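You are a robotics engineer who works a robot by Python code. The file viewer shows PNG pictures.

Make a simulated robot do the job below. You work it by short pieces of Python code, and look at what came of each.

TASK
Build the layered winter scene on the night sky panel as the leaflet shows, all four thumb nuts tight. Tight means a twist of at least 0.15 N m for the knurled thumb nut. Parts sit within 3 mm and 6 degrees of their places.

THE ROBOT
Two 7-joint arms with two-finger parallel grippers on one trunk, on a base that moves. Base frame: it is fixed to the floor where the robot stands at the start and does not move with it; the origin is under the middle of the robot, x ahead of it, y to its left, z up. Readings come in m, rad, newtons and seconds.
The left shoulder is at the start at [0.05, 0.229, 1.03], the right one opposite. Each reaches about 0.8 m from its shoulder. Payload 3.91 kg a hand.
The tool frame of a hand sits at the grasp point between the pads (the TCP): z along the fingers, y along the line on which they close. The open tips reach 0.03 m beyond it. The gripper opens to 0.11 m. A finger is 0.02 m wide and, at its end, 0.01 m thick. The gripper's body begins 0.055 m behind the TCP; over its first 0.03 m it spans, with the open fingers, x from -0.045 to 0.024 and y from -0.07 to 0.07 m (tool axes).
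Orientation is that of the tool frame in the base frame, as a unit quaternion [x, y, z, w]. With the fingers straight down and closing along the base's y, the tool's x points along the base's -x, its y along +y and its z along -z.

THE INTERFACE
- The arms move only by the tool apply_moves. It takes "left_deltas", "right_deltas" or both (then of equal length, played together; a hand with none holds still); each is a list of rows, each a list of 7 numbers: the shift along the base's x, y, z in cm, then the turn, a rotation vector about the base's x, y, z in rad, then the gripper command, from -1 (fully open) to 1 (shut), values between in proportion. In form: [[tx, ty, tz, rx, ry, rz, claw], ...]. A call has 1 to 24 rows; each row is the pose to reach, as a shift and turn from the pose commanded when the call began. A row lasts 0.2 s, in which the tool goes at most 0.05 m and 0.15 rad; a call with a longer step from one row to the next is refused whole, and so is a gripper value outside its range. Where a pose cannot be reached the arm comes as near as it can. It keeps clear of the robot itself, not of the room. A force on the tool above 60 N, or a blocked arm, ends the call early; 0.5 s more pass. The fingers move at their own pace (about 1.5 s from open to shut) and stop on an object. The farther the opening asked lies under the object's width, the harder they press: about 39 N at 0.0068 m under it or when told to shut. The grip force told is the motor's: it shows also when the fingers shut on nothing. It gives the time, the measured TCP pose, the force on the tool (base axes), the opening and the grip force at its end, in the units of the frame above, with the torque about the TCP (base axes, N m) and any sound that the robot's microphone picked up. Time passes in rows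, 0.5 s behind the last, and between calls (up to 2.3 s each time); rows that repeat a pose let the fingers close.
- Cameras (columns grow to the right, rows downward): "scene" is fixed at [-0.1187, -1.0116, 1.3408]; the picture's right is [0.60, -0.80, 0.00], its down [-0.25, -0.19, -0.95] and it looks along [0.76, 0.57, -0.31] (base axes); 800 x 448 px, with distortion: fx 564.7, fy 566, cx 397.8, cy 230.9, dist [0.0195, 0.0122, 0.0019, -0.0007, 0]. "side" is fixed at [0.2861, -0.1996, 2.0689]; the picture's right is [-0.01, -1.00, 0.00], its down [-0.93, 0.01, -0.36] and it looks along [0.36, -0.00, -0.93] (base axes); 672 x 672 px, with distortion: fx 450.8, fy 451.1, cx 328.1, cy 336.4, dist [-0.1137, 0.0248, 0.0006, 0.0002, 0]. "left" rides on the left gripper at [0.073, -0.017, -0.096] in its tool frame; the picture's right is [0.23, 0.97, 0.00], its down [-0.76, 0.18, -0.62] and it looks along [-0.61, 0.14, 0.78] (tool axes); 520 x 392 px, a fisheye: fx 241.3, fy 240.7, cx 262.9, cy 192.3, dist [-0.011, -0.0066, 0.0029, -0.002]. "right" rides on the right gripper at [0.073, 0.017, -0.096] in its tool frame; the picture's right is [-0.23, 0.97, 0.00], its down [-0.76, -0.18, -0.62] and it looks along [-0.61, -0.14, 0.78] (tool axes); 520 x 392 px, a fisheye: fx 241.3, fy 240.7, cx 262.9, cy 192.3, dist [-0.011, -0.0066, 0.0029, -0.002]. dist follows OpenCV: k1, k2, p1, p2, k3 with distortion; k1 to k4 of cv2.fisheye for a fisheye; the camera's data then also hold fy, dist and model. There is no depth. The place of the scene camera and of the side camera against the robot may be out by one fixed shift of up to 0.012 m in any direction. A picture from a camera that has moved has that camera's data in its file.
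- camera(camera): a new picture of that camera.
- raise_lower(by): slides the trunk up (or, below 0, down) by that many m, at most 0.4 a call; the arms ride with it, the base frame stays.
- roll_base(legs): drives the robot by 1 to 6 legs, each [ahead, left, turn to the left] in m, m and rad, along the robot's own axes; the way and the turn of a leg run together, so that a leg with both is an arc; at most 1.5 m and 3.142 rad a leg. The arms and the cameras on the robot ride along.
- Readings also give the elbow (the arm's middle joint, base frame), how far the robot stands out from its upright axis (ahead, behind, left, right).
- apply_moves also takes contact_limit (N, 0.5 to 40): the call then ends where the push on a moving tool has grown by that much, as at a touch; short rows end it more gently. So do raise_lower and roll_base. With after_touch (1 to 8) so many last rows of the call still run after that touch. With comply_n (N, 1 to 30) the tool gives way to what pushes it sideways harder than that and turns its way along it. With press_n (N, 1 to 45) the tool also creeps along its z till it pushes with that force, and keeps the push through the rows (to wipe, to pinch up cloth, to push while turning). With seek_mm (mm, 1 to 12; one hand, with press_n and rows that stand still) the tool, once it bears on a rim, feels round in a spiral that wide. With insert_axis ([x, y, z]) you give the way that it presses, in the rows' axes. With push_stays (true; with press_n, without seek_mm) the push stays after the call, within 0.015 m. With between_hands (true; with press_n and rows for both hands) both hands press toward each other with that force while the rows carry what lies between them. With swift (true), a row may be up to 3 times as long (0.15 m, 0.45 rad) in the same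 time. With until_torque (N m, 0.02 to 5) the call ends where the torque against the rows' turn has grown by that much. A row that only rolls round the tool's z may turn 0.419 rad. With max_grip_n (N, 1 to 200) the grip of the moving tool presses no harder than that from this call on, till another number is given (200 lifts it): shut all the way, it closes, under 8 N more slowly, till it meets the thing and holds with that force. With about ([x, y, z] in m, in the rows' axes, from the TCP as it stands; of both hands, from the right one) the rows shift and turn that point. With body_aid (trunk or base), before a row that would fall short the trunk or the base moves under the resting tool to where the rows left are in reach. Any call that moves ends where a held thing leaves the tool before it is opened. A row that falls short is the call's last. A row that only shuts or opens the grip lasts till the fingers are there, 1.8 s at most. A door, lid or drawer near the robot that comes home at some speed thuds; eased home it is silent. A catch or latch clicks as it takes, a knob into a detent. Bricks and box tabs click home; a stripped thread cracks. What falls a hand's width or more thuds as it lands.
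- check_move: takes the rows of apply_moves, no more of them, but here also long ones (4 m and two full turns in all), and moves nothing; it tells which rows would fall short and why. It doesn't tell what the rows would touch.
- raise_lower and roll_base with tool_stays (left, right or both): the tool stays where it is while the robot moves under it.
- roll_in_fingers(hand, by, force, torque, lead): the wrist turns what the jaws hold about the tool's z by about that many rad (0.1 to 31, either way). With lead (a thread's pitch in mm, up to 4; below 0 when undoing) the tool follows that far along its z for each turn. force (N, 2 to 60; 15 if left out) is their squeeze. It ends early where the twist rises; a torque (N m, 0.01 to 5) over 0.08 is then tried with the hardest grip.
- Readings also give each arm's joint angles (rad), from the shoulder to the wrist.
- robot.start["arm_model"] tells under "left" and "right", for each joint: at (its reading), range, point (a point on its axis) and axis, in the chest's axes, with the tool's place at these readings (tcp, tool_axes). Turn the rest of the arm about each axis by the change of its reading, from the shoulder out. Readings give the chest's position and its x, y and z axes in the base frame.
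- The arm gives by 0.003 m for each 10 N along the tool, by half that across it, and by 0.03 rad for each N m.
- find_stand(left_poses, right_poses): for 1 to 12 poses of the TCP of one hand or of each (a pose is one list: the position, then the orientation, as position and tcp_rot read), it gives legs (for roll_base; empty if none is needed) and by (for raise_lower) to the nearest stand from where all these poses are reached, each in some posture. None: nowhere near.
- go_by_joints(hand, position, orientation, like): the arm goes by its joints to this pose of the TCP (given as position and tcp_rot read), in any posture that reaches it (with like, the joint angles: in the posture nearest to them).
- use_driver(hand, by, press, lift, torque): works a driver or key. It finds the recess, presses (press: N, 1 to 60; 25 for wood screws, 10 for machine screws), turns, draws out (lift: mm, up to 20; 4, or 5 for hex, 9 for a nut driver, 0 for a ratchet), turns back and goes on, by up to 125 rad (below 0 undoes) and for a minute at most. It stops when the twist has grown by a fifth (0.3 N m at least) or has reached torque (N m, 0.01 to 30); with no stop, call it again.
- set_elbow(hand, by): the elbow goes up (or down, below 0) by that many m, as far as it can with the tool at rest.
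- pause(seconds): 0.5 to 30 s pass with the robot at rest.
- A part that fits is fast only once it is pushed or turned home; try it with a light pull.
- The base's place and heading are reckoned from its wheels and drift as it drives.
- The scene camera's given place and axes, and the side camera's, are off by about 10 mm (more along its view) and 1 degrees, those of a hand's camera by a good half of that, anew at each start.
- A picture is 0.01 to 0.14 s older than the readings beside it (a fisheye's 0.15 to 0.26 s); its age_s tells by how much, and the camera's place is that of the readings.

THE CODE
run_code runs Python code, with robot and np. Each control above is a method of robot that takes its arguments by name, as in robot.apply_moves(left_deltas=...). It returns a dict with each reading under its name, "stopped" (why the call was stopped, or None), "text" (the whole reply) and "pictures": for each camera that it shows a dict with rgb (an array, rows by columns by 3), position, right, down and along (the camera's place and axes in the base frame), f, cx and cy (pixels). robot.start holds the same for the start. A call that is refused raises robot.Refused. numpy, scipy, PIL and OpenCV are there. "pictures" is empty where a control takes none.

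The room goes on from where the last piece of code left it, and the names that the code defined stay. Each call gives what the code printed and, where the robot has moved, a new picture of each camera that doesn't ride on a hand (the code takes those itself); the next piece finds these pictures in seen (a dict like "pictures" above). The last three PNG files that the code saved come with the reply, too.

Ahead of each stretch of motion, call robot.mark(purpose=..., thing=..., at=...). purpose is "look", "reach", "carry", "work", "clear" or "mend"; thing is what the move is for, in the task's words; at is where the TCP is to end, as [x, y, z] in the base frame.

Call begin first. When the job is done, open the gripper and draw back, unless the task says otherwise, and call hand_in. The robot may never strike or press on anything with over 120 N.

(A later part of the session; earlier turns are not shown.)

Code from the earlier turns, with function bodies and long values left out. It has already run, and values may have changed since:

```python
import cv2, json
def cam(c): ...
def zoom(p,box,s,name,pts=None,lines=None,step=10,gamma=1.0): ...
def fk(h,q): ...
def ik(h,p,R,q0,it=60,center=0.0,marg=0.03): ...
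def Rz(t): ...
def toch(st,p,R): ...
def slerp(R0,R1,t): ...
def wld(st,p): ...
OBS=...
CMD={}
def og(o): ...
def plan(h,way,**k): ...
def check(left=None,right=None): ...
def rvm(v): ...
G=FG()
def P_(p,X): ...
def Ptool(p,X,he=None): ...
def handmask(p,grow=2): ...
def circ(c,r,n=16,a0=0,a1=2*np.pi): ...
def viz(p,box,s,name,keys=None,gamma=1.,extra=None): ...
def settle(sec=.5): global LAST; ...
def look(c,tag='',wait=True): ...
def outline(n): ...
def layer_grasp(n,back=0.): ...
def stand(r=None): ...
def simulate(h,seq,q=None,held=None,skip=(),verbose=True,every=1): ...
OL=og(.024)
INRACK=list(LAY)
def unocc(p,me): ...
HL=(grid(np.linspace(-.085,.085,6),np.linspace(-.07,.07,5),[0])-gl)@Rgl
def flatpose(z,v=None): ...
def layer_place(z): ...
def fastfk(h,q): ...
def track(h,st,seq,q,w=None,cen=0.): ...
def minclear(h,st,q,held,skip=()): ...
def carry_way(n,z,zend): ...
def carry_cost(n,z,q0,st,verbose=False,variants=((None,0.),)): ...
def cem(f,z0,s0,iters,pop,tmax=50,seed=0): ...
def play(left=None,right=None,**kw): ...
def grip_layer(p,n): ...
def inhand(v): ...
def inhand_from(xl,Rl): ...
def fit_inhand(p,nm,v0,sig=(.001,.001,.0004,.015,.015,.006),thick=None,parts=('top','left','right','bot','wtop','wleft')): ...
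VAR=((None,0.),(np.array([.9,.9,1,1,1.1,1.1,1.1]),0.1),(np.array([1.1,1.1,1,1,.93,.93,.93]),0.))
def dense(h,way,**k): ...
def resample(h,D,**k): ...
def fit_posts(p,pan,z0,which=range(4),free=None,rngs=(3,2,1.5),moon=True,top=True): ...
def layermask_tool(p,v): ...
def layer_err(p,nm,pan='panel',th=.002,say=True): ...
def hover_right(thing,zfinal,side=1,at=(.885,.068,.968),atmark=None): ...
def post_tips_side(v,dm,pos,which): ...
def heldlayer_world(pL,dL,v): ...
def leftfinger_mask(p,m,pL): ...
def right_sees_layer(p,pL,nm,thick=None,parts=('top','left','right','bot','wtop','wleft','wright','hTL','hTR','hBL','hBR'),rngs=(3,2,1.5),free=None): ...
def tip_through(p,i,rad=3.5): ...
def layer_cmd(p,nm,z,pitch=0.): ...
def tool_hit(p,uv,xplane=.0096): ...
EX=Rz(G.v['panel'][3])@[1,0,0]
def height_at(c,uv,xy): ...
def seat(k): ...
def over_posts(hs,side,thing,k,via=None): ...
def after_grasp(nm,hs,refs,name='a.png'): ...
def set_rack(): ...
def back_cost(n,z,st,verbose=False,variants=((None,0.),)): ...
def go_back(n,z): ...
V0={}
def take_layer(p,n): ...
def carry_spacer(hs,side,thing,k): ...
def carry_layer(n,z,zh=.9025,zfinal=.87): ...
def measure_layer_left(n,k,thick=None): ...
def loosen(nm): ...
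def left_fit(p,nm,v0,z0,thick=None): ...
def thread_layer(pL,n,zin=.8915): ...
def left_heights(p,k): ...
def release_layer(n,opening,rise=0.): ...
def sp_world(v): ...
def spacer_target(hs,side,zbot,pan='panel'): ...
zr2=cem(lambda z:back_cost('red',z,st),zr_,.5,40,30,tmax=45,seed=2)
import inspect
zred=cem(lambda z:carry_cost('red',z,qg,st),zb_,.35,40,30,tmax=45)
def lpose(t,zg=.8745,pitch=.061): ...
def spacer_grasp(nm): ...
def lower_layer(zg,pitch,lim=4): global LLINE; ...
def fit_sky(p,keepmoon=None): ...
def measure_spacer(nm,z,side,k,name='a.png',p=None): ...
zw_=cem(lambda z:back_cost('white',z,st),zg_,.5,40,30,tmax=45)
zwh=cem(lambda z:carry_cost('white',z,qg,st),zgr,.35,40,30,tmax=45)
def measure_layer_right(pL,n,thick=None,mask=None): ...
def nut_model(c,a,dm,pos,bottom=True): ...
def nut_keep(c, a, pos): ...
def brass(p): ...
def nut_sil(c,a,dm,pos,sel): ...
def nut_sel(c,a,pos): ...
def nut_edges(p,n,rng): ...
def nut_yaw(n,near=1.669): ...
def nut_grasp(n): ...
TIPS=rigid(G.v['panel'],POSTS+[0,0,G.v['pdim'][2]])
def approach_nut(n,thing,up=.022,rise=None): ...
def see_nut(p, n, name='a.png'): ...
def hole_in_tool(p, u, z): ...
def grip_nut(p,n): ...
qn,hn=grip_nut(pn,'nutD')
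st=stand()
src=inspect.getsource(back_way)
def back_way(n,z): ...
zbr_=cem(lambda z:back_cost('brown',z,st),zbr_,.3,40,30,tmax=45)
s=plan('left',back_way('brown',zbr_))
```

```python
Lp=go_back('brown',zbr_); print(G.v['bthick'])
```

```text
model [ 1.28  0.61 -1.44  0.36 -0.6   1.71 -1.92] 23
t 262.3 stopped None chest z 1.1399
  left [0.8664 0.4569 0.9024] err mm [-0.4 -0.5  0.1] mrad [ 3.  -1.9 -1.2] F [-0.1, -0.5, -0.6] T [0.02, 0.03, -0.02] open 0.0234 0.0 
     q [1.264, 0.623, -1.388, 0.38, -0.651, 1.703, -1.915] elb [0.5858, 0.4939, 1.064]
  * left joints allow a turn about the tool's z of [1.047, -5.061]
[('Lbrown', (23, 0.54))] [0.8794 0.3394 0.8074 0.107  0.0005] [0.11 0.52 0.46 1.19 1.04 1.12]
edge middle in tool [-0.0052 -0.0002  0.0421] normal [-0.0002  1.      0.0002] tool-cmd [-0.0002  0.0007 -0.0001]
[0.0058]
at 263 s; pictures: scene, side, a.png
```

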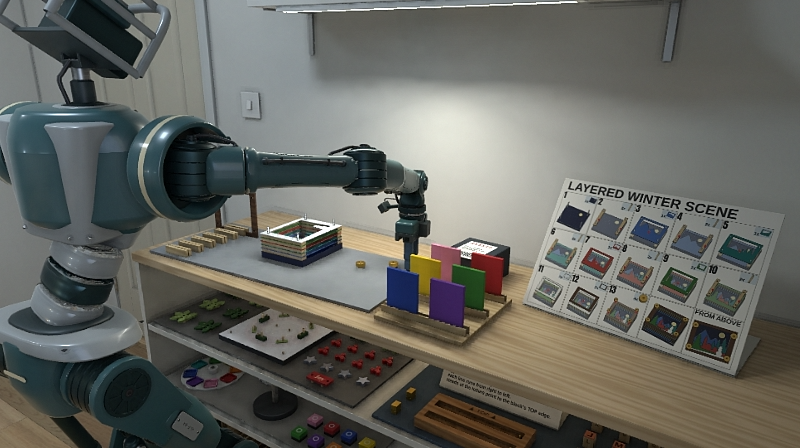

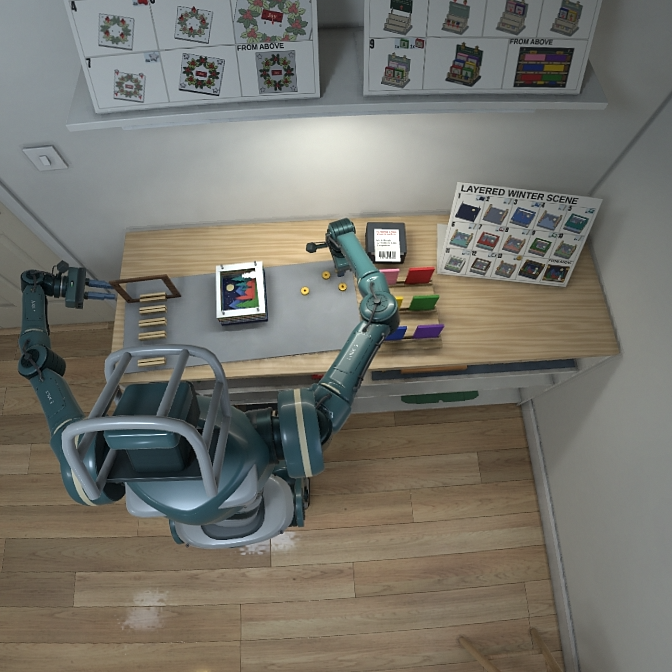

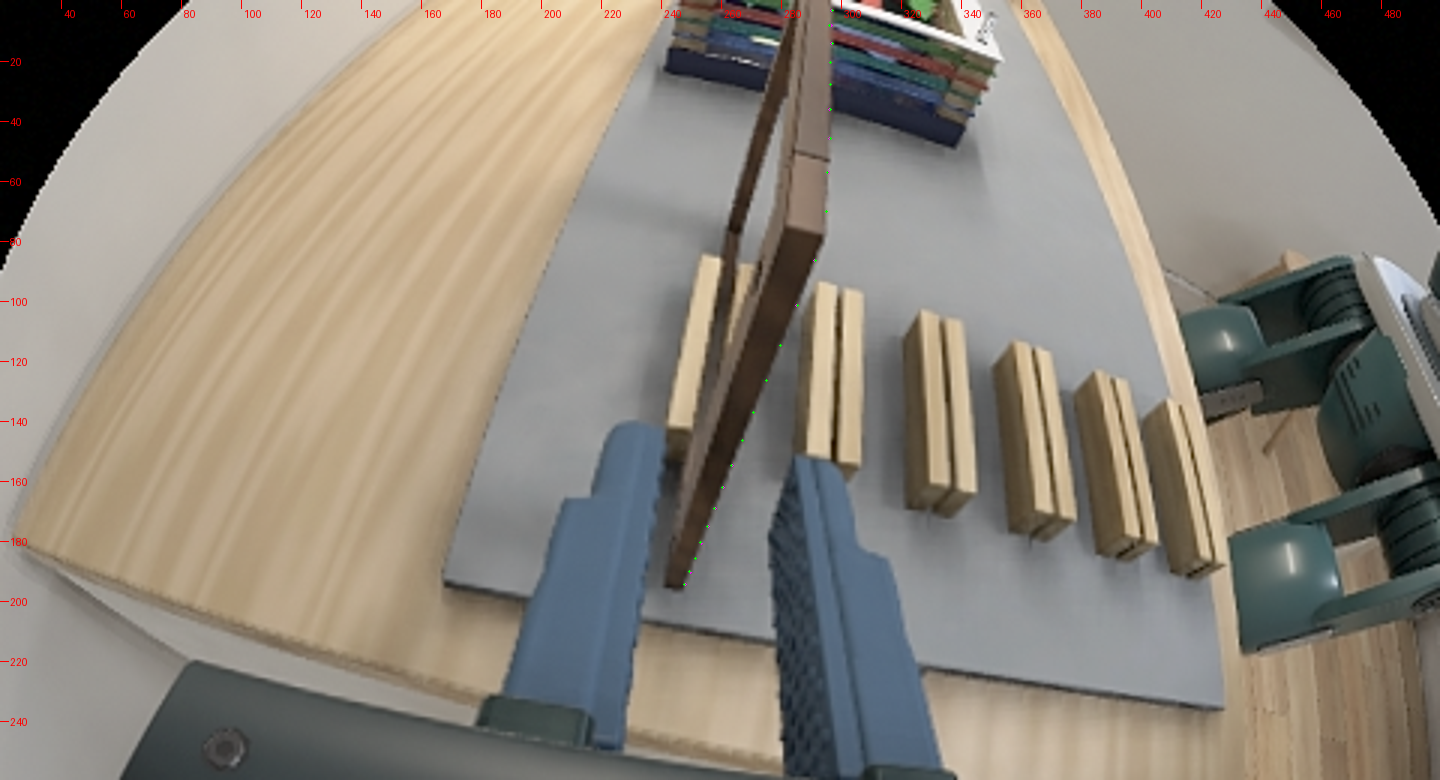

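```python
robot.mark(purpose='reach',thing='brown frame',at=[float(v) for v in layer_grasp('brown')[0]])
q=take_layer(Lp,'brown')
viz(q,(20,0,500,260),2.5,'a.png',gamma=.8)
def set_rack(): OBS['rack']=(np.array([.775,.328,.81]),Rz(.107),np.array([.125,.04,.02]))
set_rack()
st=stand(); qg=np.array(LAST['left_joint angles'])
print(carry_cost('brown',zwh,qg,st,True),carry_cost('brown',zred,qg,st,True))
zbc=cem(lambda z:carry_cost('brown',z,qg,st),zred,.4,40,30,tmax=45)
carry_cost('brown',zbc,qg,st,True,VAR); print(zbc.round(2))
(xg,Rg),way=carry_way('brown',zbc,.905); seq=plan('left',way); _=simulate('left',seq,None,HL)
```

```text
t 264.5 stopped None chest z 1.1398
  left [0.8688 0.436  0.8924] err mm [-0.3 -1.5  0.5] mrad [ 7.4 -0.1 -2. ] F [0.9, -0.3, -0.2] T [-0.03, -0.01, 0.01] open 0.0048 39.4 
     q [1.232, 0.658, -1.381, 0.52, -0.646, 1.609, -1.869] elb [0.5778, 0.5023, 1.0594]
  * left_mean force [0.17, 0.03, -0.21]
  * right_mean force [-0.22, 0.07, 0.25]
  * left joints allow a turn about the tool's z of [1.047, -5.061]
[0.32, -0.48, -0.14] [-0.02, 0.01, -0.02] 0.0048 39.2
in hand from rack [-0.0012 -0.0004  0.0001 -0.0006 -0.0002  0.002 ] []
rows 24 L 0.624 rot 2.1 clear 0.043 marg 0.36 elbow [0.449 0.392 0.859] dq 0.17 [ 0.32  0.33 -1.13  1.95 -0.88 -0.68 -0.32]
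rows 23 L 0.638 rot 2.19 clear 0.047 marg 0.35 elbow [0.533 0.428 0.919] dq 0.23 [ 0.71  0.42 -1.54  1.95 -0.86 -0.98  0.02]
7.401796471235929 9.954681707518422
iters 40 best 6.905274414823495 sg 0.09117648001126594
rows 22 L 0.556 rot 2.12 clear 0.049 marg 0.32 elbow [0.461 0.399 0.866] dq 0.2 [ 0.37  0.35 -1.18  1.95 -0.89 -0.73 -0.26]
rows 22 L 0.556 rot 2.12 clear 0.049 marg 0.32 elbow [0.475 0.407 0.875] dq 0.2 [ 0.43  0.38 -1.25  1.95 -0.89 -0.78 -0.2 ]
rows 22 L 0.556 rot 2.12 clear 0.049 marg 0.32 elbow [0.449 0.391 0.859] dq 0.2 [ 0.32  0.33 -1.13  1.95 -0.88 -0.68 -0.32]
[-0.   -0.4  -0.95  0.18  0.29  0.05 -0.38 -0.66 -1.56 -0.42  0.77  0.57]
0 [0.869 0.438 0.909] [ 1.26  0.68 -1.38  0.56 -0.64  1.61 -1.83] 0.0 [0.57 0.51 1.06] [(-0.005, 'held', 'rack'), (0.018, 'held', 'table')]
1 [0.869 0.438 0.944] [ 1.31  0.73 -1.37  0.66 -0.64  1.61 -1.75] 0.0001 [0.57 0.52 1.08] [(0.03, 'held', 'rack'), (0.052, 'held', 'table')]
2 [0.869 0.438 0.982] [ 1.37  0.77 -1.37  0.72 -0.64  1.62 -1.67] 0.0001 [0.56 0.53 1.1 ] [(0.068, 'held', 'rack'), (0.091, 'held', 'table')]
3 [0.869 0.438 1.021] [ 1.44  0.79 -1.37  0.76 -0.64  1.64 -1.6 ] 0.0 [0.56 0.53 1.11] [(0.106, 'held', 'rack'), (0.129, 'held', 'table')]
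4 [0.866 0.424 1.046] [ 1.46  0.83 -1.36  0.87 -0.62  1.58 -1.46] 0.0 [0.55 0.54 1.12] [(0.132, 'held', 'panel'), (0.133, 'held', 'rack')]
5 [0.861 0.4   1.043] [ 1.42  0.89 -1.35  1.04 -0.57  1.45 -1.32] 0.0 [0.53 0.55 1.11] [(0.115, 'held', 'panel'), (0.131, 'held', 'rack')]
6 [0.856 0.377 1.041] [ 1.39  0.94 -1.35  1.19 -0.53  1.31 -1.2 ] 0.0 [0.52 0.56 1.11] [(0.102, 'held', 'panel'), (0.131, 'held', 'rack')]
7 [0.851 0.353 1.039] [ 1.36  0.98 -1.36  1.32 -0.5   1.17 -1.08] 0.0 [0.51 0.56 1.1 ] [(0.095, 'held', 'panel'), (0.131, 'held', 'rack')]
8 [0.846 0.331 1.036] [ 1.33  1.01 -1.37  1.44 -0.48  1.03 -0.98] 0.0 [0.5  0.57 1.1 ] [(0.093, 'held', 'panel'), (0.131, 'held', 'rack')]
9 [0.841 0.31  1.032] [ 1.3   1.03 -1.38  1.55 -0.45  0.89 -0.89] 0.0 [0.49 0.57 1.1 ] [(0.093, 'held', 'panel'), (0.134, 'held', 'rack')]
10 [0.835 0.291 1.027] [ 1.28  1.05 -1.39  1.65 -0.43  0.74 -0.82] 0.0 [0.49 0.57 1.09] [(0.091, 'held', 'panel'), (0.135, 'body', 'rack')]
11 [0.83  0.273 1.022] [ 1.24  1.06 -1.4   1.74 -0.4   0.59 -0.75] 0.0 [0.48 0.58 1.09] [(0.087, 'held', 'panel'), (0.125, 'body', 'rack')]
12 [0.824 0.256 1.016] [ 1.21  1.07 -1.41  1.83 -0.37  0.43 -0.71] 0.0 [0.48 0.58 1.08] [(0.082, 'held', 'panel'), (0.115, 'body', 'rack')]
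13 [0.819 0.239 1.009] [ 1.16  1.07 -1.41  1.91 -0.33  0.28 -0.68] 0.0 [0.48 0.57 1.08] [(0.077, 'held', 'panel'), (0.105, 'body', 'rack')]
14 [0.813 0.223 1.003] [ 1.1   1.05 -1.39  1.99 -0.29  0.12 -0.66] 0.0 [0.48 0.57 1.06] [(0.071, 'held', 'panel'), (0.097, 'body', 'rack')]
15 [0.808 0.207 0.997] [ 1.02  1.02 -1.35  2.05 -0.26 -0.03 -0.65] 0.0 [0.48 0.57 1.05] [(0.064, 'held', 'panel'), (0.093, 'body', 'rack')]
16 [0.802 0.19  0.991] [ 0.93  0.97 -1.3   2.11 -0.25 -0.19 -0.63] 0.0 [0.48 0.56 1.03] [(0.062, 'held', 'panel'), (0.089, 'body', 'rack')]
17 [0.796 0.173 0.984] [ 0.85  0.9  -1.26  2.15 -0.26 -0.35 -0.6 ] 0.0 [0.49 0.55 1.01] [(0.062, 'held', 'panel'), (0.078, 'fing', 'panel')]
18 [0.791 0.154 0.978] [ 0.76  0.82 -1.22  2.18 -0.3  -0.5  -0.56] 0.0 [0.49 0.53 0.98] [(0.062, 'held', 'panel'), (0.065, 'fing', 'panel')]
19 [0.786 0.131 0.973] [ 0.68  0.7  -1.2   2.2  -0.36 -0.65 -0.53] 0.0 [0.49 0.5  0.95] [(0.055, 'fing', 'panel'), (0.063, 'held', 'panel')]
20 [0.781 0.102 0.968] [ 0.59  0.55 -1.18  2.18 -0.47 -0.78 -0.5 ] 0.0 [0.5  0.46 0.92] [(0.051, 'fing', 'panel'), (0.055, 'body', 'panel')]
21 [0.778 0.068 0.955] [ 0.49  0.39 -1.18  2.09 -0.65 -0.83 -0.43] 0.0001 [0.49 0.41 0.88] [(0.039, 'fing', 'panel'), (0.049, 'body', 'panel')]
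22 [0.777 0.062 0.922] [ 0.41  0.36 -1.18  2.01 -0.8  -0.77 -0.34] 0.0 [0.47 0.4  0.87] [(0.006, 'fing', 'panel'), (0.028, 'held', 'panel')]
23 [0.777 0.062 0.905] [ 0.38  0.35 -1.18  1.96 -0.87 -0.73 -0.28] 0.0 [0.46 0.4  0.87] [(-0.012, 'fing', 'panel'), (0.01, 'held', 'panel')]
at 265 s; pictures: scene, side, a.png
```

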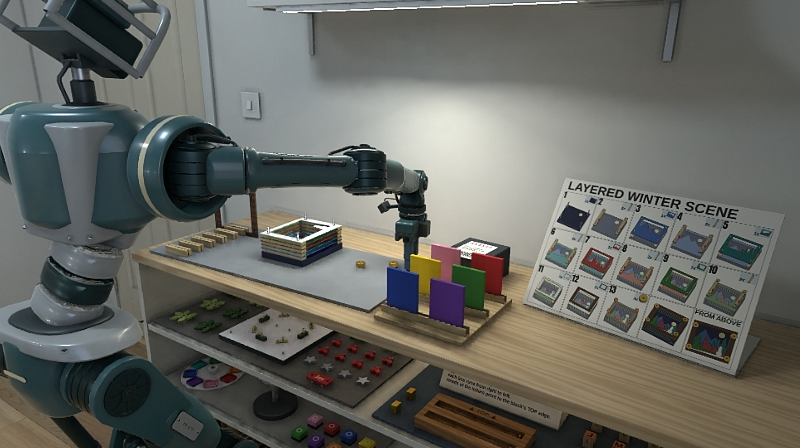

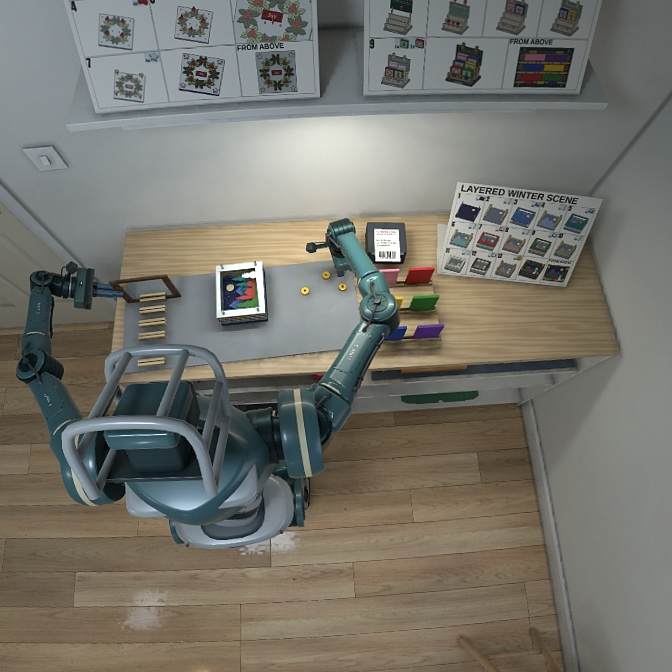

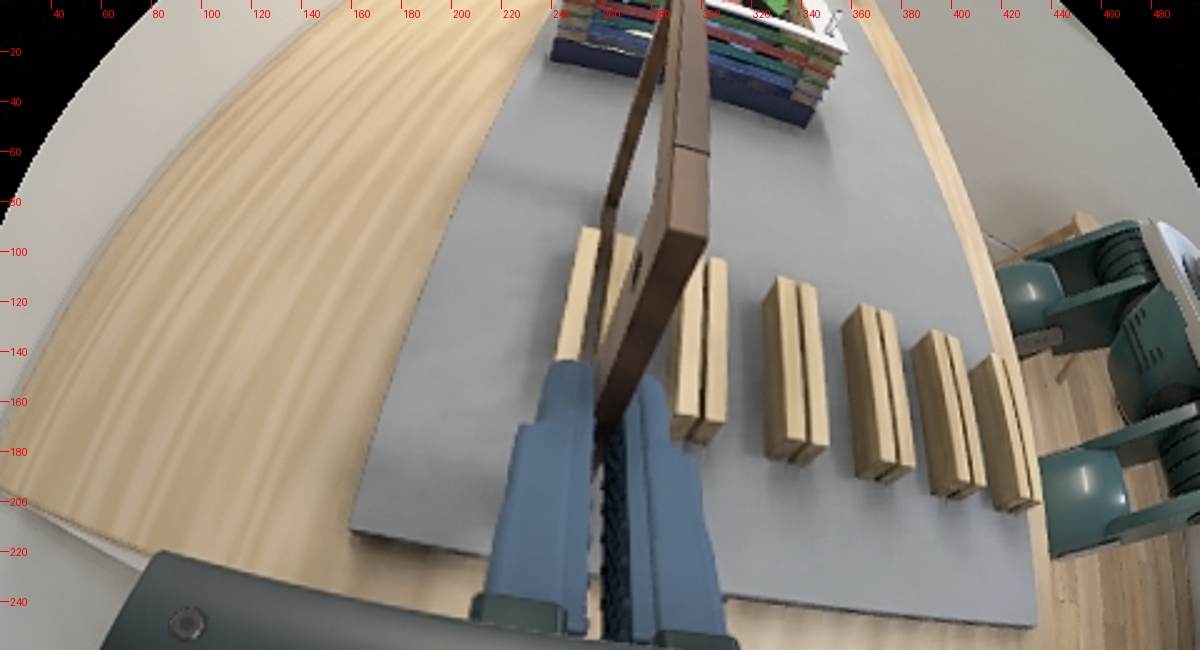

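```python
def carry_way(n,z,zend):
    xg,Rg=layer_grasp(n); xp,Rp=layer_place(zend); A=xg+[0,0,.075]; B=xp.copy(); B[2]=.965
    w=[(A,Rg,1.,.03)]
    for i,t in enumerate((.3,.7)):
        w.append((A+(B-A)*t+[0,0,.03]+z[6*i:6*i+3]*.05,rvm(z[6*i+3:6*i+6]*.4)@slerp(Rg,Rp,t),1.,.12))
    return (xg,Rg),w+[(B,Rp,1.,.04),(xp,Rp,1.)]
z0=zbc.copy(); z0[2]=0; z0[8]=-.2
zbc2=cem(lambda z:carry_cost('brown',z,qg,st),z0,.3,40,30,tmax=45)
carry_cost('brown',zbc2,qg,st,True,VAR); print(zbc2.round(2))
(xg,Rg),way=carry_way('brown',zbc2,.905); way[0]=(np.r_[CMD['left'][0][:2],way[0][0][2]],CMD['left'][1],1.,.03)
seq=plan('left',way,acc=.4); seq=seq[:-1]+[(seq[-1][0]+(seq[-2][0]-seq[-1][0])*.3,seq[-1][1],1.),seq[-1]]
_=simulate('left',seq,None,HL); print(len(seq),check(left=seq[:24]),wld(st,fk('left',track('left',st,seq,qg)[-1])[2][3]))
```

```text
iters 40 best 6.365241327483908 sg 0.0585273984014956
rows 20 L 0.464 rot 2.13 clear 0.03 marg 0.36 elbow [0.46  0.398 0.865] dq 0.2 [ 0.36  0.35 -1.18  1.95 -0.89 -0.72 -0.27]
rows 20 L 0.464 rot 2.13 clear 0.03 marg 0.36 elbow [0.475 0.407 0.874] dq 0.2 [ 0.43  0.38 -1.25  1.95 -0.89 -0.77 -0.2 ]
rows 20 L 0.464 rot 2.13 clear 0.03 marg 0.36 elbow [0.447 0.39  0.858] dq 0.2 [ 0.31  0.33 -1.12  1.95 -0.88 -0.68 -0.33]
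[-0.01 -0.99 -0.31  0.17  0.33  0.01 -0.02 -0.48 -0.55 -0.14  0.67  0.36]
0 [0.869 0.437 0.907] [ 1.25  0.68 -1.38  0.55 -0.64  1.61 -1.84] 0.0 [0.58 0.5  1.06] [(-0.007, 'held', 'rack'), (0.016, 'held', 'table')]
1 [0.869 0.437 0.938] [ 1.3   0.73 -1.38  0.64 -0.64  1.61 -1.77] 0.0001 [0.57 0.52 1.08] [(0.024, 'held', 'rack'), (0.047, 'held', 'table')]
2 [0.866 0.42  0.968] [ 1.32  0.8  -1.36  0.83 -0.61  1.52 -1.6 ] 0.0 [0.55 0.53 1.09] [(0.055, 'held', 'rack'), (0.077, 'held', 'table')]
3 [0.861 0.391 0.971] [ 1.29  0.86 -1.36  1.02 -0.57  1.38 -1.45] 0.0 [0.54 0.54 1.08] [(0.058, 'held', 'rack'), (0.075, 'held', 'panel')]
4 [0.856 0.362 0.973] [ 1.26  0.9  -1.36  1.17 -0.53  1.24 -1.31] 0.0 [0.52 0.55 1.08] [(0.047, 'held', 'panel'), (0.063, 'held', 'rack')]
5 [0.851 0.334 0.976] [ 1.24  0.93 -1.37  1.31 -0.51  1.1  -1.18] 0.0 [0.52 0.56 1.08] [(0.03, 'held', 'panel'), (0.068, 'held', 'rack')]
6 [0.846 0.308 0.977] [ 1.21  0.95 -1.37  1.43 -0.48  0.96 -1.07] 0.0 [0.51 0.56 1.08] [(0.033, 'held', 'panel'), (0.077, 'held', 'rack')]
7 [0.841 0.286 0.978] [ 1.19  0.97 -1.38  1.53 -0.45  0.82 -0.98] 0.0 [0.5  0.56 1.07] [(0.035, 'held', 'panel'), (0.091, 'body', 'rack')]
8 [0.836 0.265 0.978] [ 1.17  0.98 -1.39  1.63 -0.43  0.68 -0.9 ] 0.0 [0.5  0.56 1.07] [(0.036, 'held', 'panel'), (0.086, 'body', 'rack')]
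9 [0.832 0.248 0.977] [ 1.15  0.99 -1.4   1.72 -0.4   0.53 -0.83] 0.0 [0.5  0.56 1.07] [(0.038, 'held', 'panel'), (0.081, 'body', 'rack')]
10 [0.828 0.232 0.976] [ 1.12  0.99 -1.41  1.8  -0.37  0.39 -0.77] 0.0 [0.49 0.56 1.06] [(0.038, 'held', 'panel'), (0.076, 'body', 'rack')]
11 [0.823 0.218 0.975] [ 1.09  0.99 -1.41  1.87 -0.34  0.24 -0.73] 0.0 [0.49 0.56 1.06] [(0.036, 'held', 'panel'), (0.072, 'body', 'rack')]
12 [0.819 0.204 0.973] [ 1.05  0.97 -1.4   1.94 -0.3   0.09 -0.7 ] 0.0 [0.49 0.56 1.05] [(0.036, 'held', 'panel'), (0.073, 'body', 'rack')]
13 [0.815 0.189 0.972] [ 1.    0.94 -1.38  2.   -0.27 -0.06 -0.67] 0.0 [0.49 0.55 1.04] [(0.037, 'held', 'panel'), (0.074, 'body', 'rack')]
14 [0.81  0.174 0.97 ] [ 0.94  0.9  -1.34  2.06 -0.25 -0.22 -0.64] 0.0 [0.5  0.55 1.02] [(0.041, 'held', 'panel'), (0.066, 'fing', 'panel')]
15 [0.805 0.157 0.969] [ 0.86  0.83 -1.29  2.1  -0.26 -0.37 -0.61] 0.0 [0.5  0.53 1.  ] [(0.046, 'held', 'panel'), (0.057, 'fing', 'panel')]
16 [0.8   0.138 0.968] [ 0.77  0.75 -1.25  2.13 -0.3  -0.52 -0.57] 0.0 [0.5  0.51 0.97] [(0.051, 'fing', 'panel'), (0.051, 'held', 'panel')]
17 [0.793 0.115 0.967] [ 0.68  0.64 -1.21  2.15 -0.38 -0.66 -0.54] 0.0 [0.5  0.49 0.94] [(0.049, 'fing', 'panel'), (0.052, 'body', 'panel')]
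18 [0.785 0.089 0.966] [ 0.58  0.5  -1.19  2.14 -0.5  -0.78 -0.49] 0.0 [0.5  0.45 0.91] [(0.045, 'body', 'panel'), (0.049, 'fing', 'panel')]
19 [0.778 0.064 0.951] [ 0.47  0.37 -1.18  2.08 -0.68 -0.83 -0.42] 0.0 [0.49 0.41 0.88] [(0.034, 'fing', 'panel'), (0.049, 'body', 'panel')]
20 [0.777 0.062 0.92 ] [ 0.4   0.35 -1.18  2.   -0.81 -0.76 -0.33] 0.0 [0.47 0.4  0.87] [(0.004, 'fing', 'panel'), (0.026, 'held', 'panel')]
21 [0.777 0.062 0.91 ] [ 0.38  0.35 -1.18  1.97 -0.85 -0.74 -0.3 ] 0.0 [0.46 0.4  0.87] [(-0.007, 'fing', 'panel'), (0.015, 'held', 'panel')]
22 [0.777 0.062 0.905] [ 0.37  0.35 -1.18  1.96 -0.87 -0.73 -0.29] 0.0 [0.46 0.4  0.87] [(-0.012, 'fing', 'panel'), (0.01, 'held', 'panel')]
23 every row is in reach [0.4622 0.3993 0.8661]
at 265 s; pictures: scene, side
```

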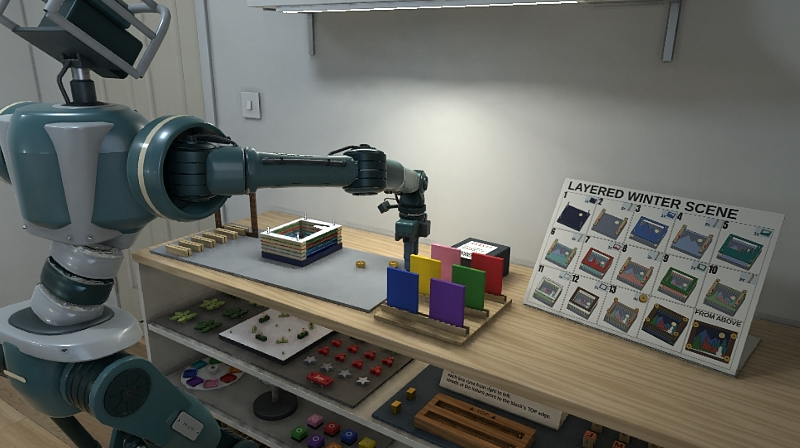

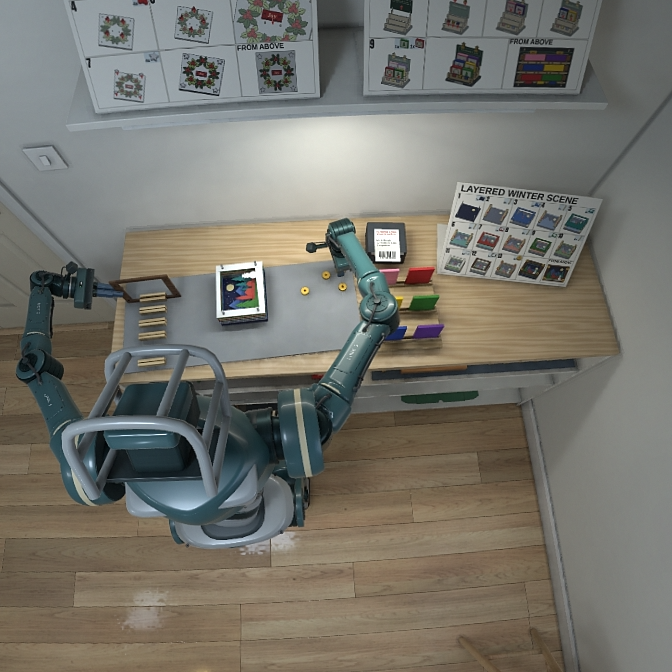

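```python
robot.mark(purpose='carry',thing='brown frame onto the four posts',at=[float(v) for v in layer_place(.895)[0]])
r=play(left=seq); assert not r['stopped']; INRACK.remove('brown')
pL=look('left','brown over posts'); print(LAST['left_mean force'],LAST['left_wrist_torque'])
left_fit(pL,'hbrown',V0['brown']*[1,1,0,0,0,1],.054,.0058)
viz(pL,(150,0,330,210),5,'b.png',gamma=.8,extra=P_(pL,TIPS))
```

```text
t 270.0 stopped None chest z 1.1395
  left [0.7762 0.0609 0.9054] err mm [-0.6 -0.6  0.4] mrad [ 4.3  1.2 -5. ] F [0.1, 0.5, -1.1] T [0.0, 0.06, 0.02] open 0.0047 39.0 
     q [0.312, 0.323, -1.112, 1.962, -0.852, -0.679, -0.361] elb [0.4483, 0.3902, 0.859]
  * left joints allow a turn about the tool's z of [3.84, -1.047]
[0.13, 0.25, -0.43] [0.04, 0.02, 0.0]
hbrown [-0.0013 -0.0003 -0.      0.0014  0.0016  0.0032] [0.5 0.4 0.1 1.8 1.3 6.2] (44, 0.43)
[('hbrown', (44, 0.43)), ('posts', (39, 0.76))] tool-cmd mm [-0.46 -1.5   0.53]
hole-post mm (NL,NR,FL,FR) [[-1.67, -2.05, 7.74], [-1.97, -2.08, 7.31], [-1.63, -2.5, 7.36], [-1.93, -2.53, 6.93]]
at 271 s; pictures: scene, side, b.png
```

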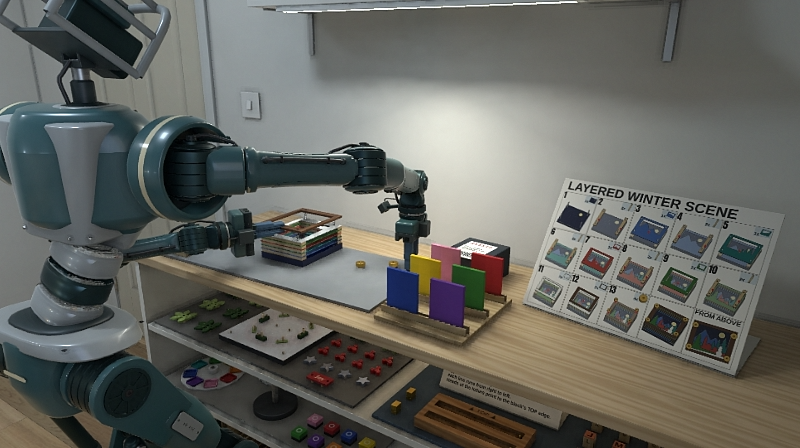

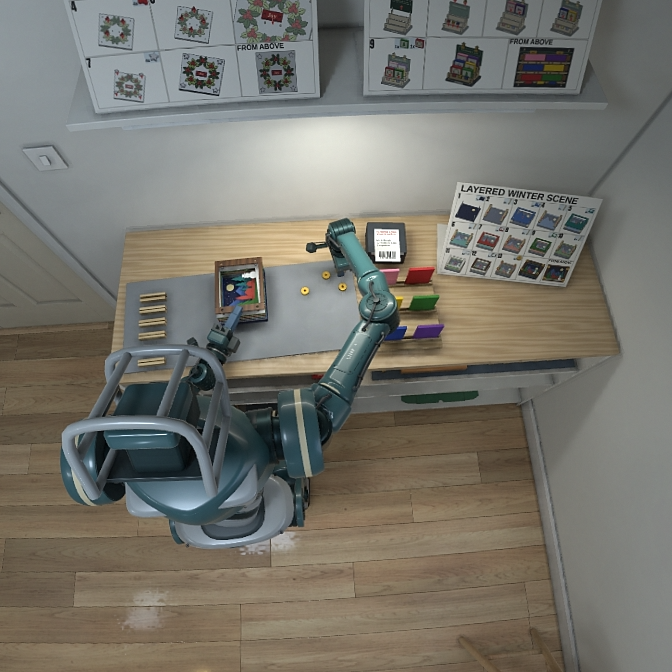

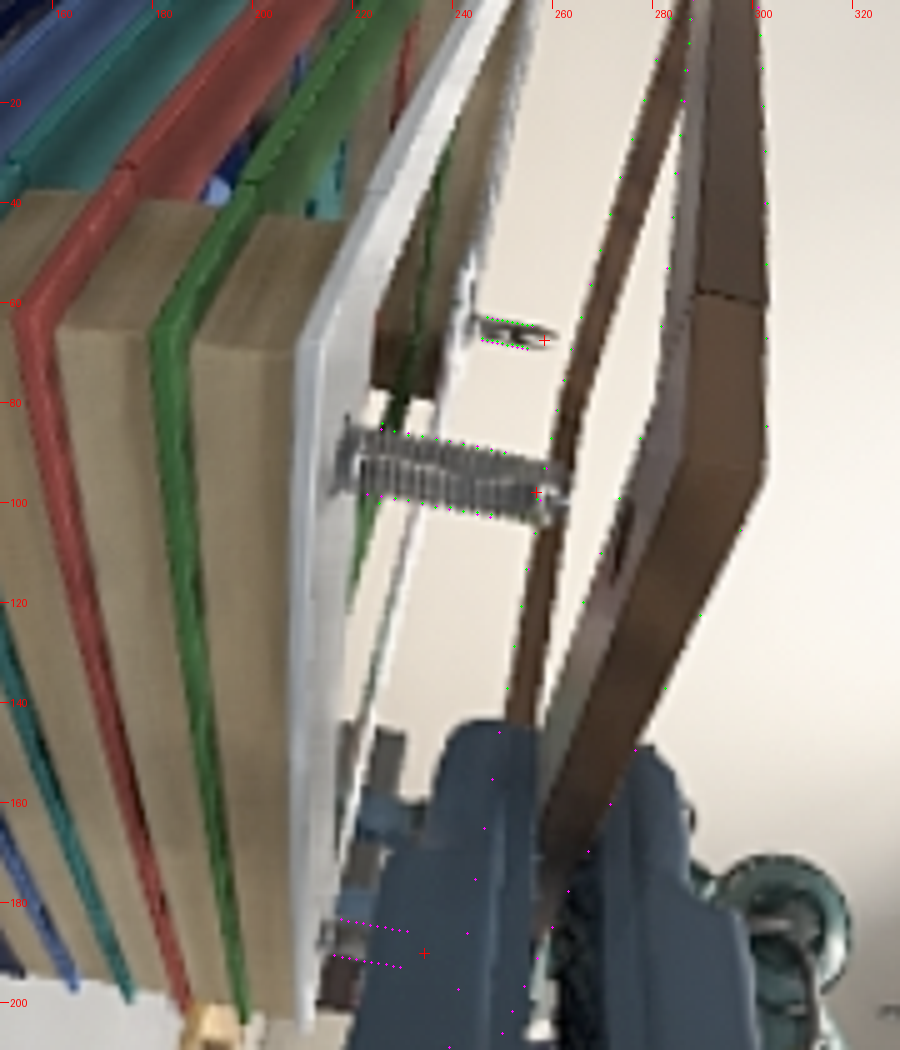

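```python
hover_right('first thumb nut onto the far left post',0,atmark=[float(v) for v in TIPS[2]+[0,0,.035]])
def nutmask(p):
    m=handmask(p); X=np.concatenate([circ([0,0,z],.0135,16)[:,0] for z in(.021,.033)]); cv2.fillConvexPoly(m,cv2.convexHull(Ptool(p,X).round().astype(np.int32)),1); return cv2.dilate(m,np.ones((3,3),np.uint8))
pR=measure_layer_right(pL,'brown',.0058,nutmask)
```

```text
t 273.4 stopped None chest z 1.1373
  right [0.8852 0.0693 0.968 ] err mm [0.2 1.3 0. ] mrad [ 7.1 -1.1  3.8] F [-0.7, -0.3, -0.6] T [-0.02, -0.01, -0.01] open 0.0231 38.8 
     q [1.737, 0.298, -1.772, 1.278, -1.372, 1.468, -0.579] elb [0.7288, -0.1914, 1.1842]
  * right joints allow a turn about the tool's z of [3.665, -2.443]
stars 10 moon (10, 0.28) sd [0.18 0.19 0.38 1.16 1.14 1.05] tool-cmd mm [-0.47  0.37 -0.19]
tip pred [333.5122  60.9326] seen [334.1921  62.4699]
layer (95, 0.86)
hole-post mm (NL,NR,FL,FR) [[-1.31, -1.83, 6.33], [-1.87, -1.88, 5.95], [-1.23, -2.66, 5.9], [-1.79, -2.71, 5.52]]
[-0.0012 -0.     -0.      0.001   0.0018  0.0006]
at 274 s; pictures: scene, side, a.png
```

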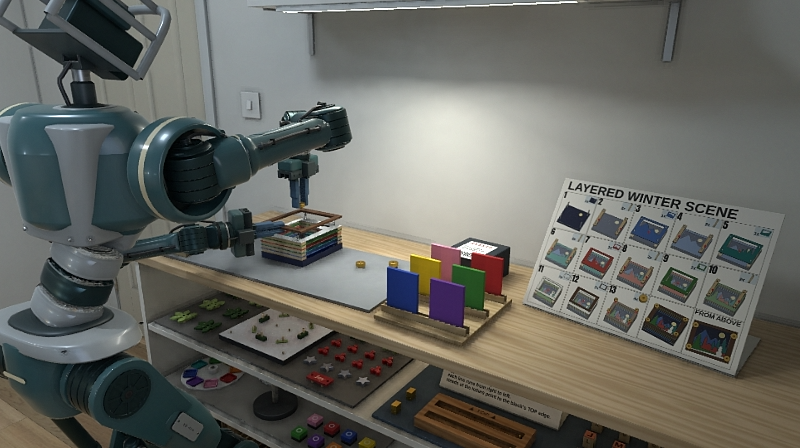

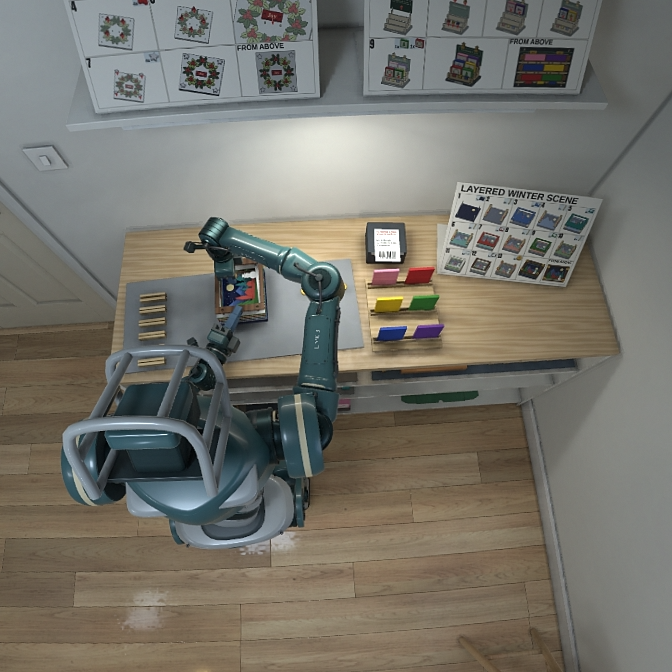

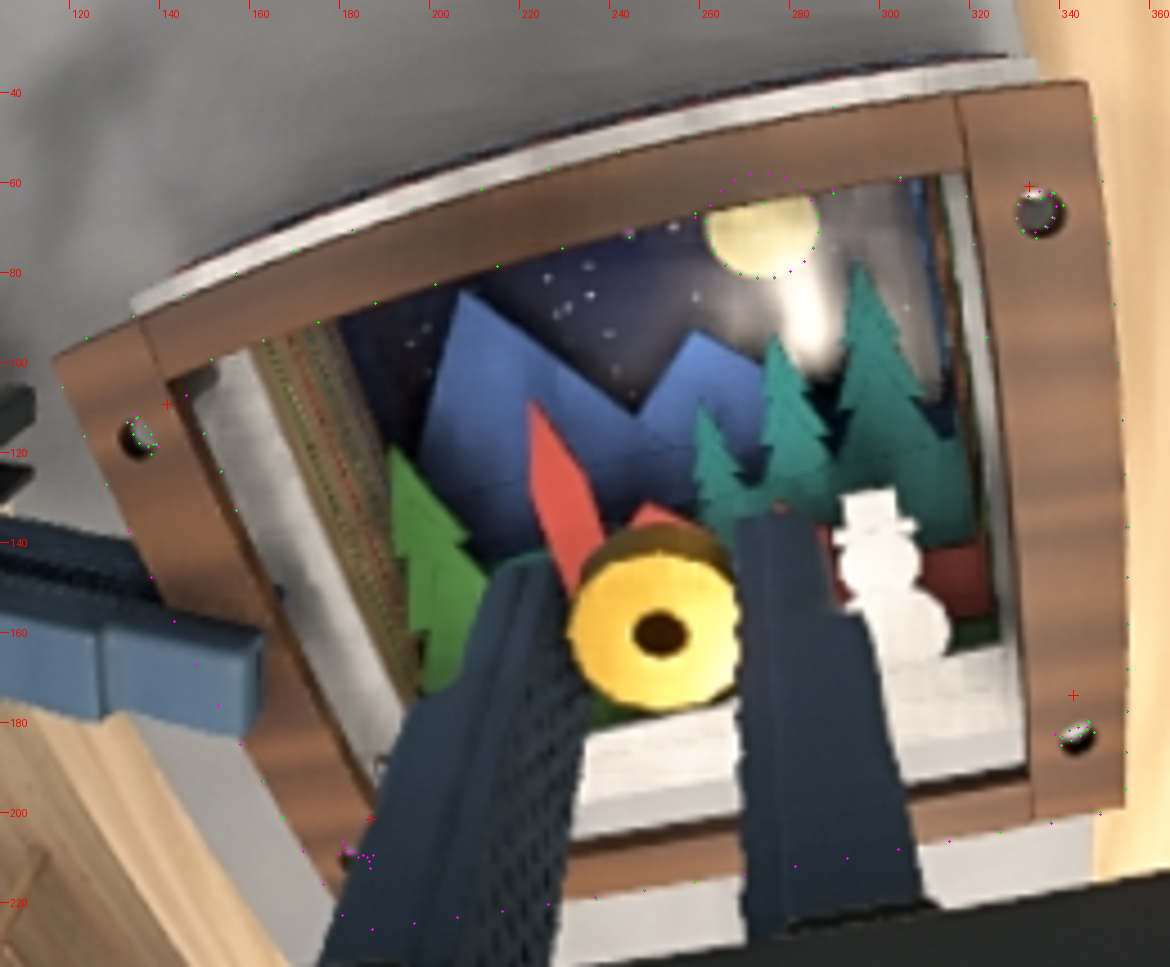

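```python
robot.mark(purpose='carry',thing='brown frame onto the four posts',at=[float(v) for v in layer_place(.8942)[0]])
q,w=thread_layer(pL,'brown',.8942)
```

```text
[ 1.513   1.7262 -9.9624] [-3.4888 -3.2235  5.5699]
t 275.3 stopped None chest z 1.1373
  left [0.7775 0.0609 0.8954] err mm [-0.8 -2.3  0.4] mrad [-2.4 -0.7 -3.1] F [0.1, 0.6, -0.3] T [-0.01, 0.07, -0.06] open 0.0047 38.9 
     q [0.291, 0.319, -1.1, 1.939, -0.901, -0.656, -0.325] elb [0.4451, 0.3858, 0.8526]
  * left joints allow a turn about the tool's z of [3.84, -1.047]
[-0.33, -0.23, 0.11] [0.0, 0.01, -0.03]
at 276 s; pictures: scene, side, b.png, a.png
```

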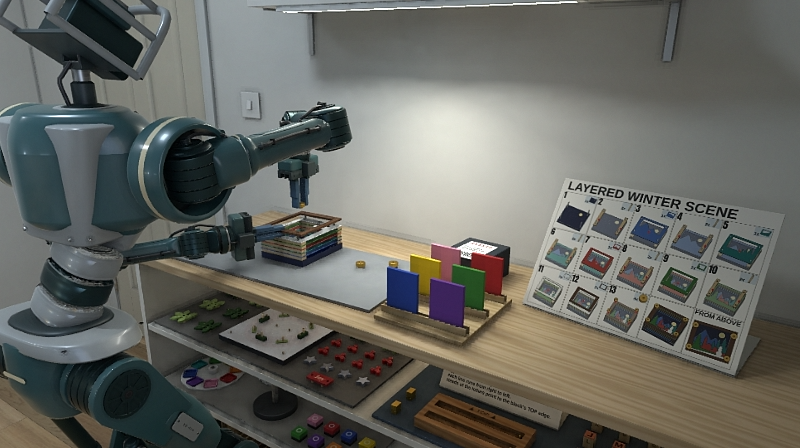

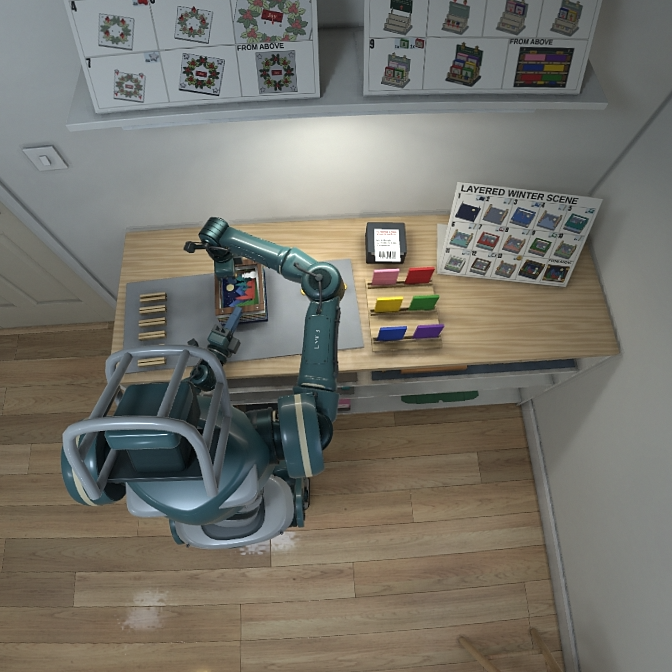

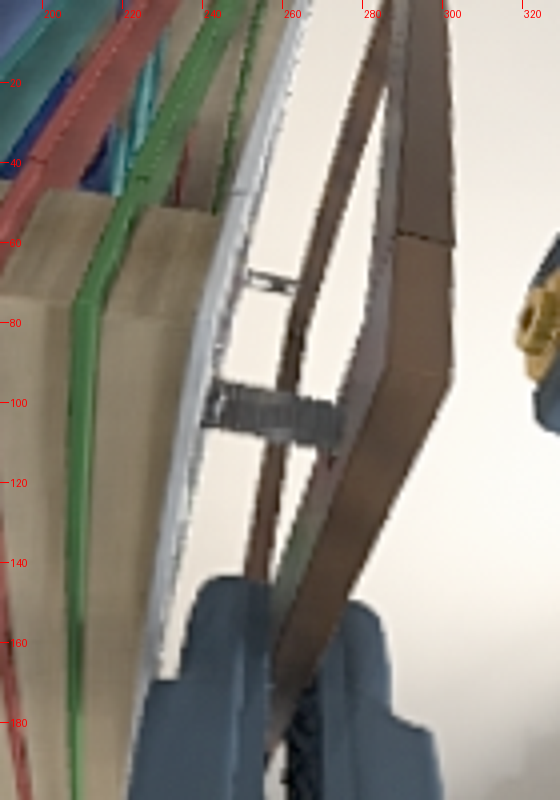

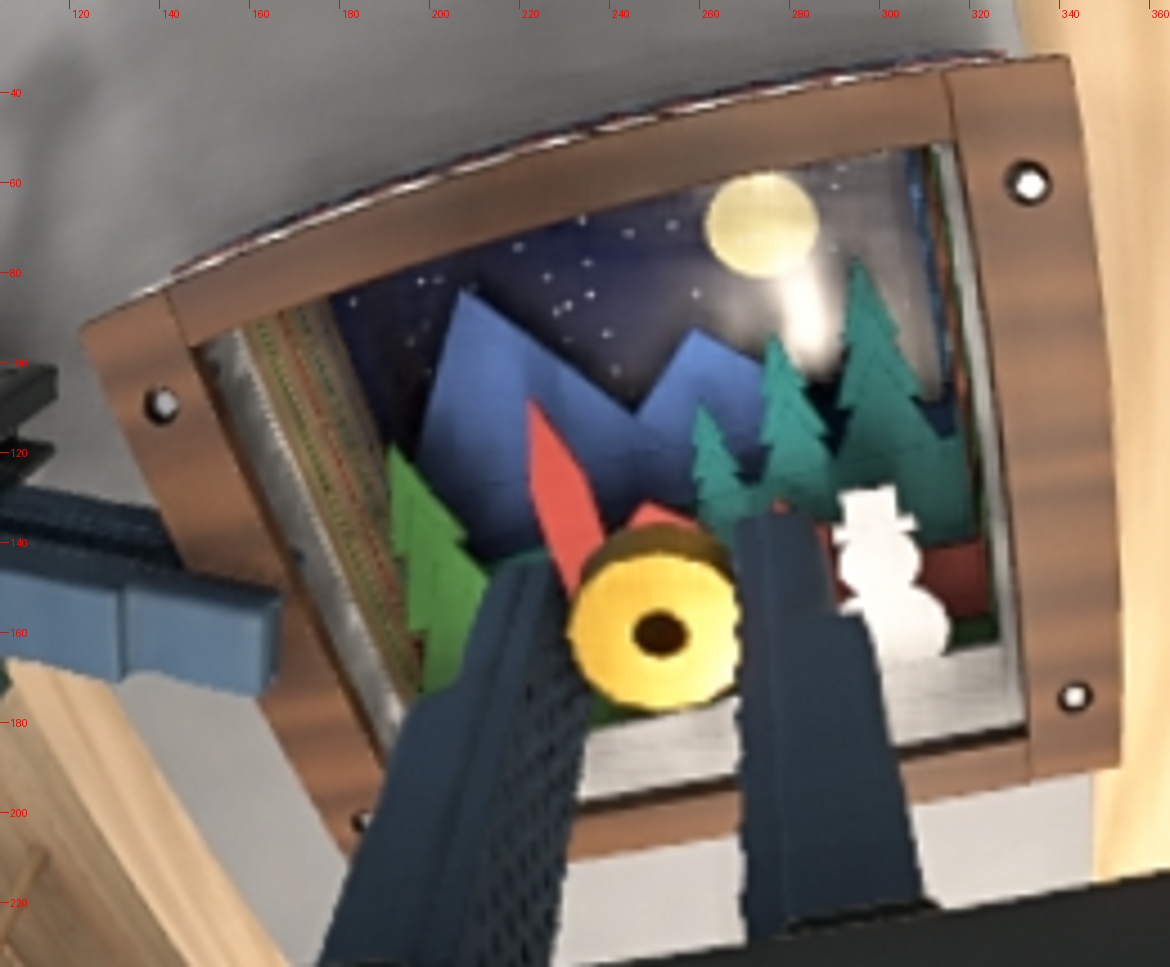

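```python
q=release_layer('brown frame',.0095,.0003) if False else None
p0,R0=CMD['left']; pe=p0-EX*.027+[0,0,.0003]; g=og(.0095); p1=p0+[0,0,.0003]
robot.mark(purpose='clear',thing='brown frame',at=[float(v) for v in pe])
r=play(left=[(p1,R0,g)]*2+[(p1+(pe-p1)*t,R0,g) for t in(.15,.4,.7,.92,1)])
q=look('left','brown seated'); print(LAST['left_mean force']); qbs=q
zoom(cam('scene'),(210,195,350,280),8,'a.png'); zoom(q,(130,0,370,230),4,'b.png',step=20,gamma=.8)
Rbs=look('right','brown seated',wait=False); zoom(Rbs,(105,20,365,235),4,'c.png',step=20)
```

```text
t 277.9 stopped None chest z 1.1373
  left [0.7503 0.0592 0.8954] err mm [-1.2 -1.4  0.1] mrad [-1.2  0.1 -2.4] F [0.3, 0.3, 0.7] T [-0.01, -0.01, 0.03] open 0.0095 0.0 
     q [0.229, 0.335, -1.121, 2.007, -0.944, -0.689, -0.34] elb [0.4211, 0.3868, 0.8488]
  * left joints allow a turn about the tool's z of [3.84, -0.873]
[0.26, -0.09, 0.25]
at 278 s; pictures: scene, side, a.png, b.png, c.png
```

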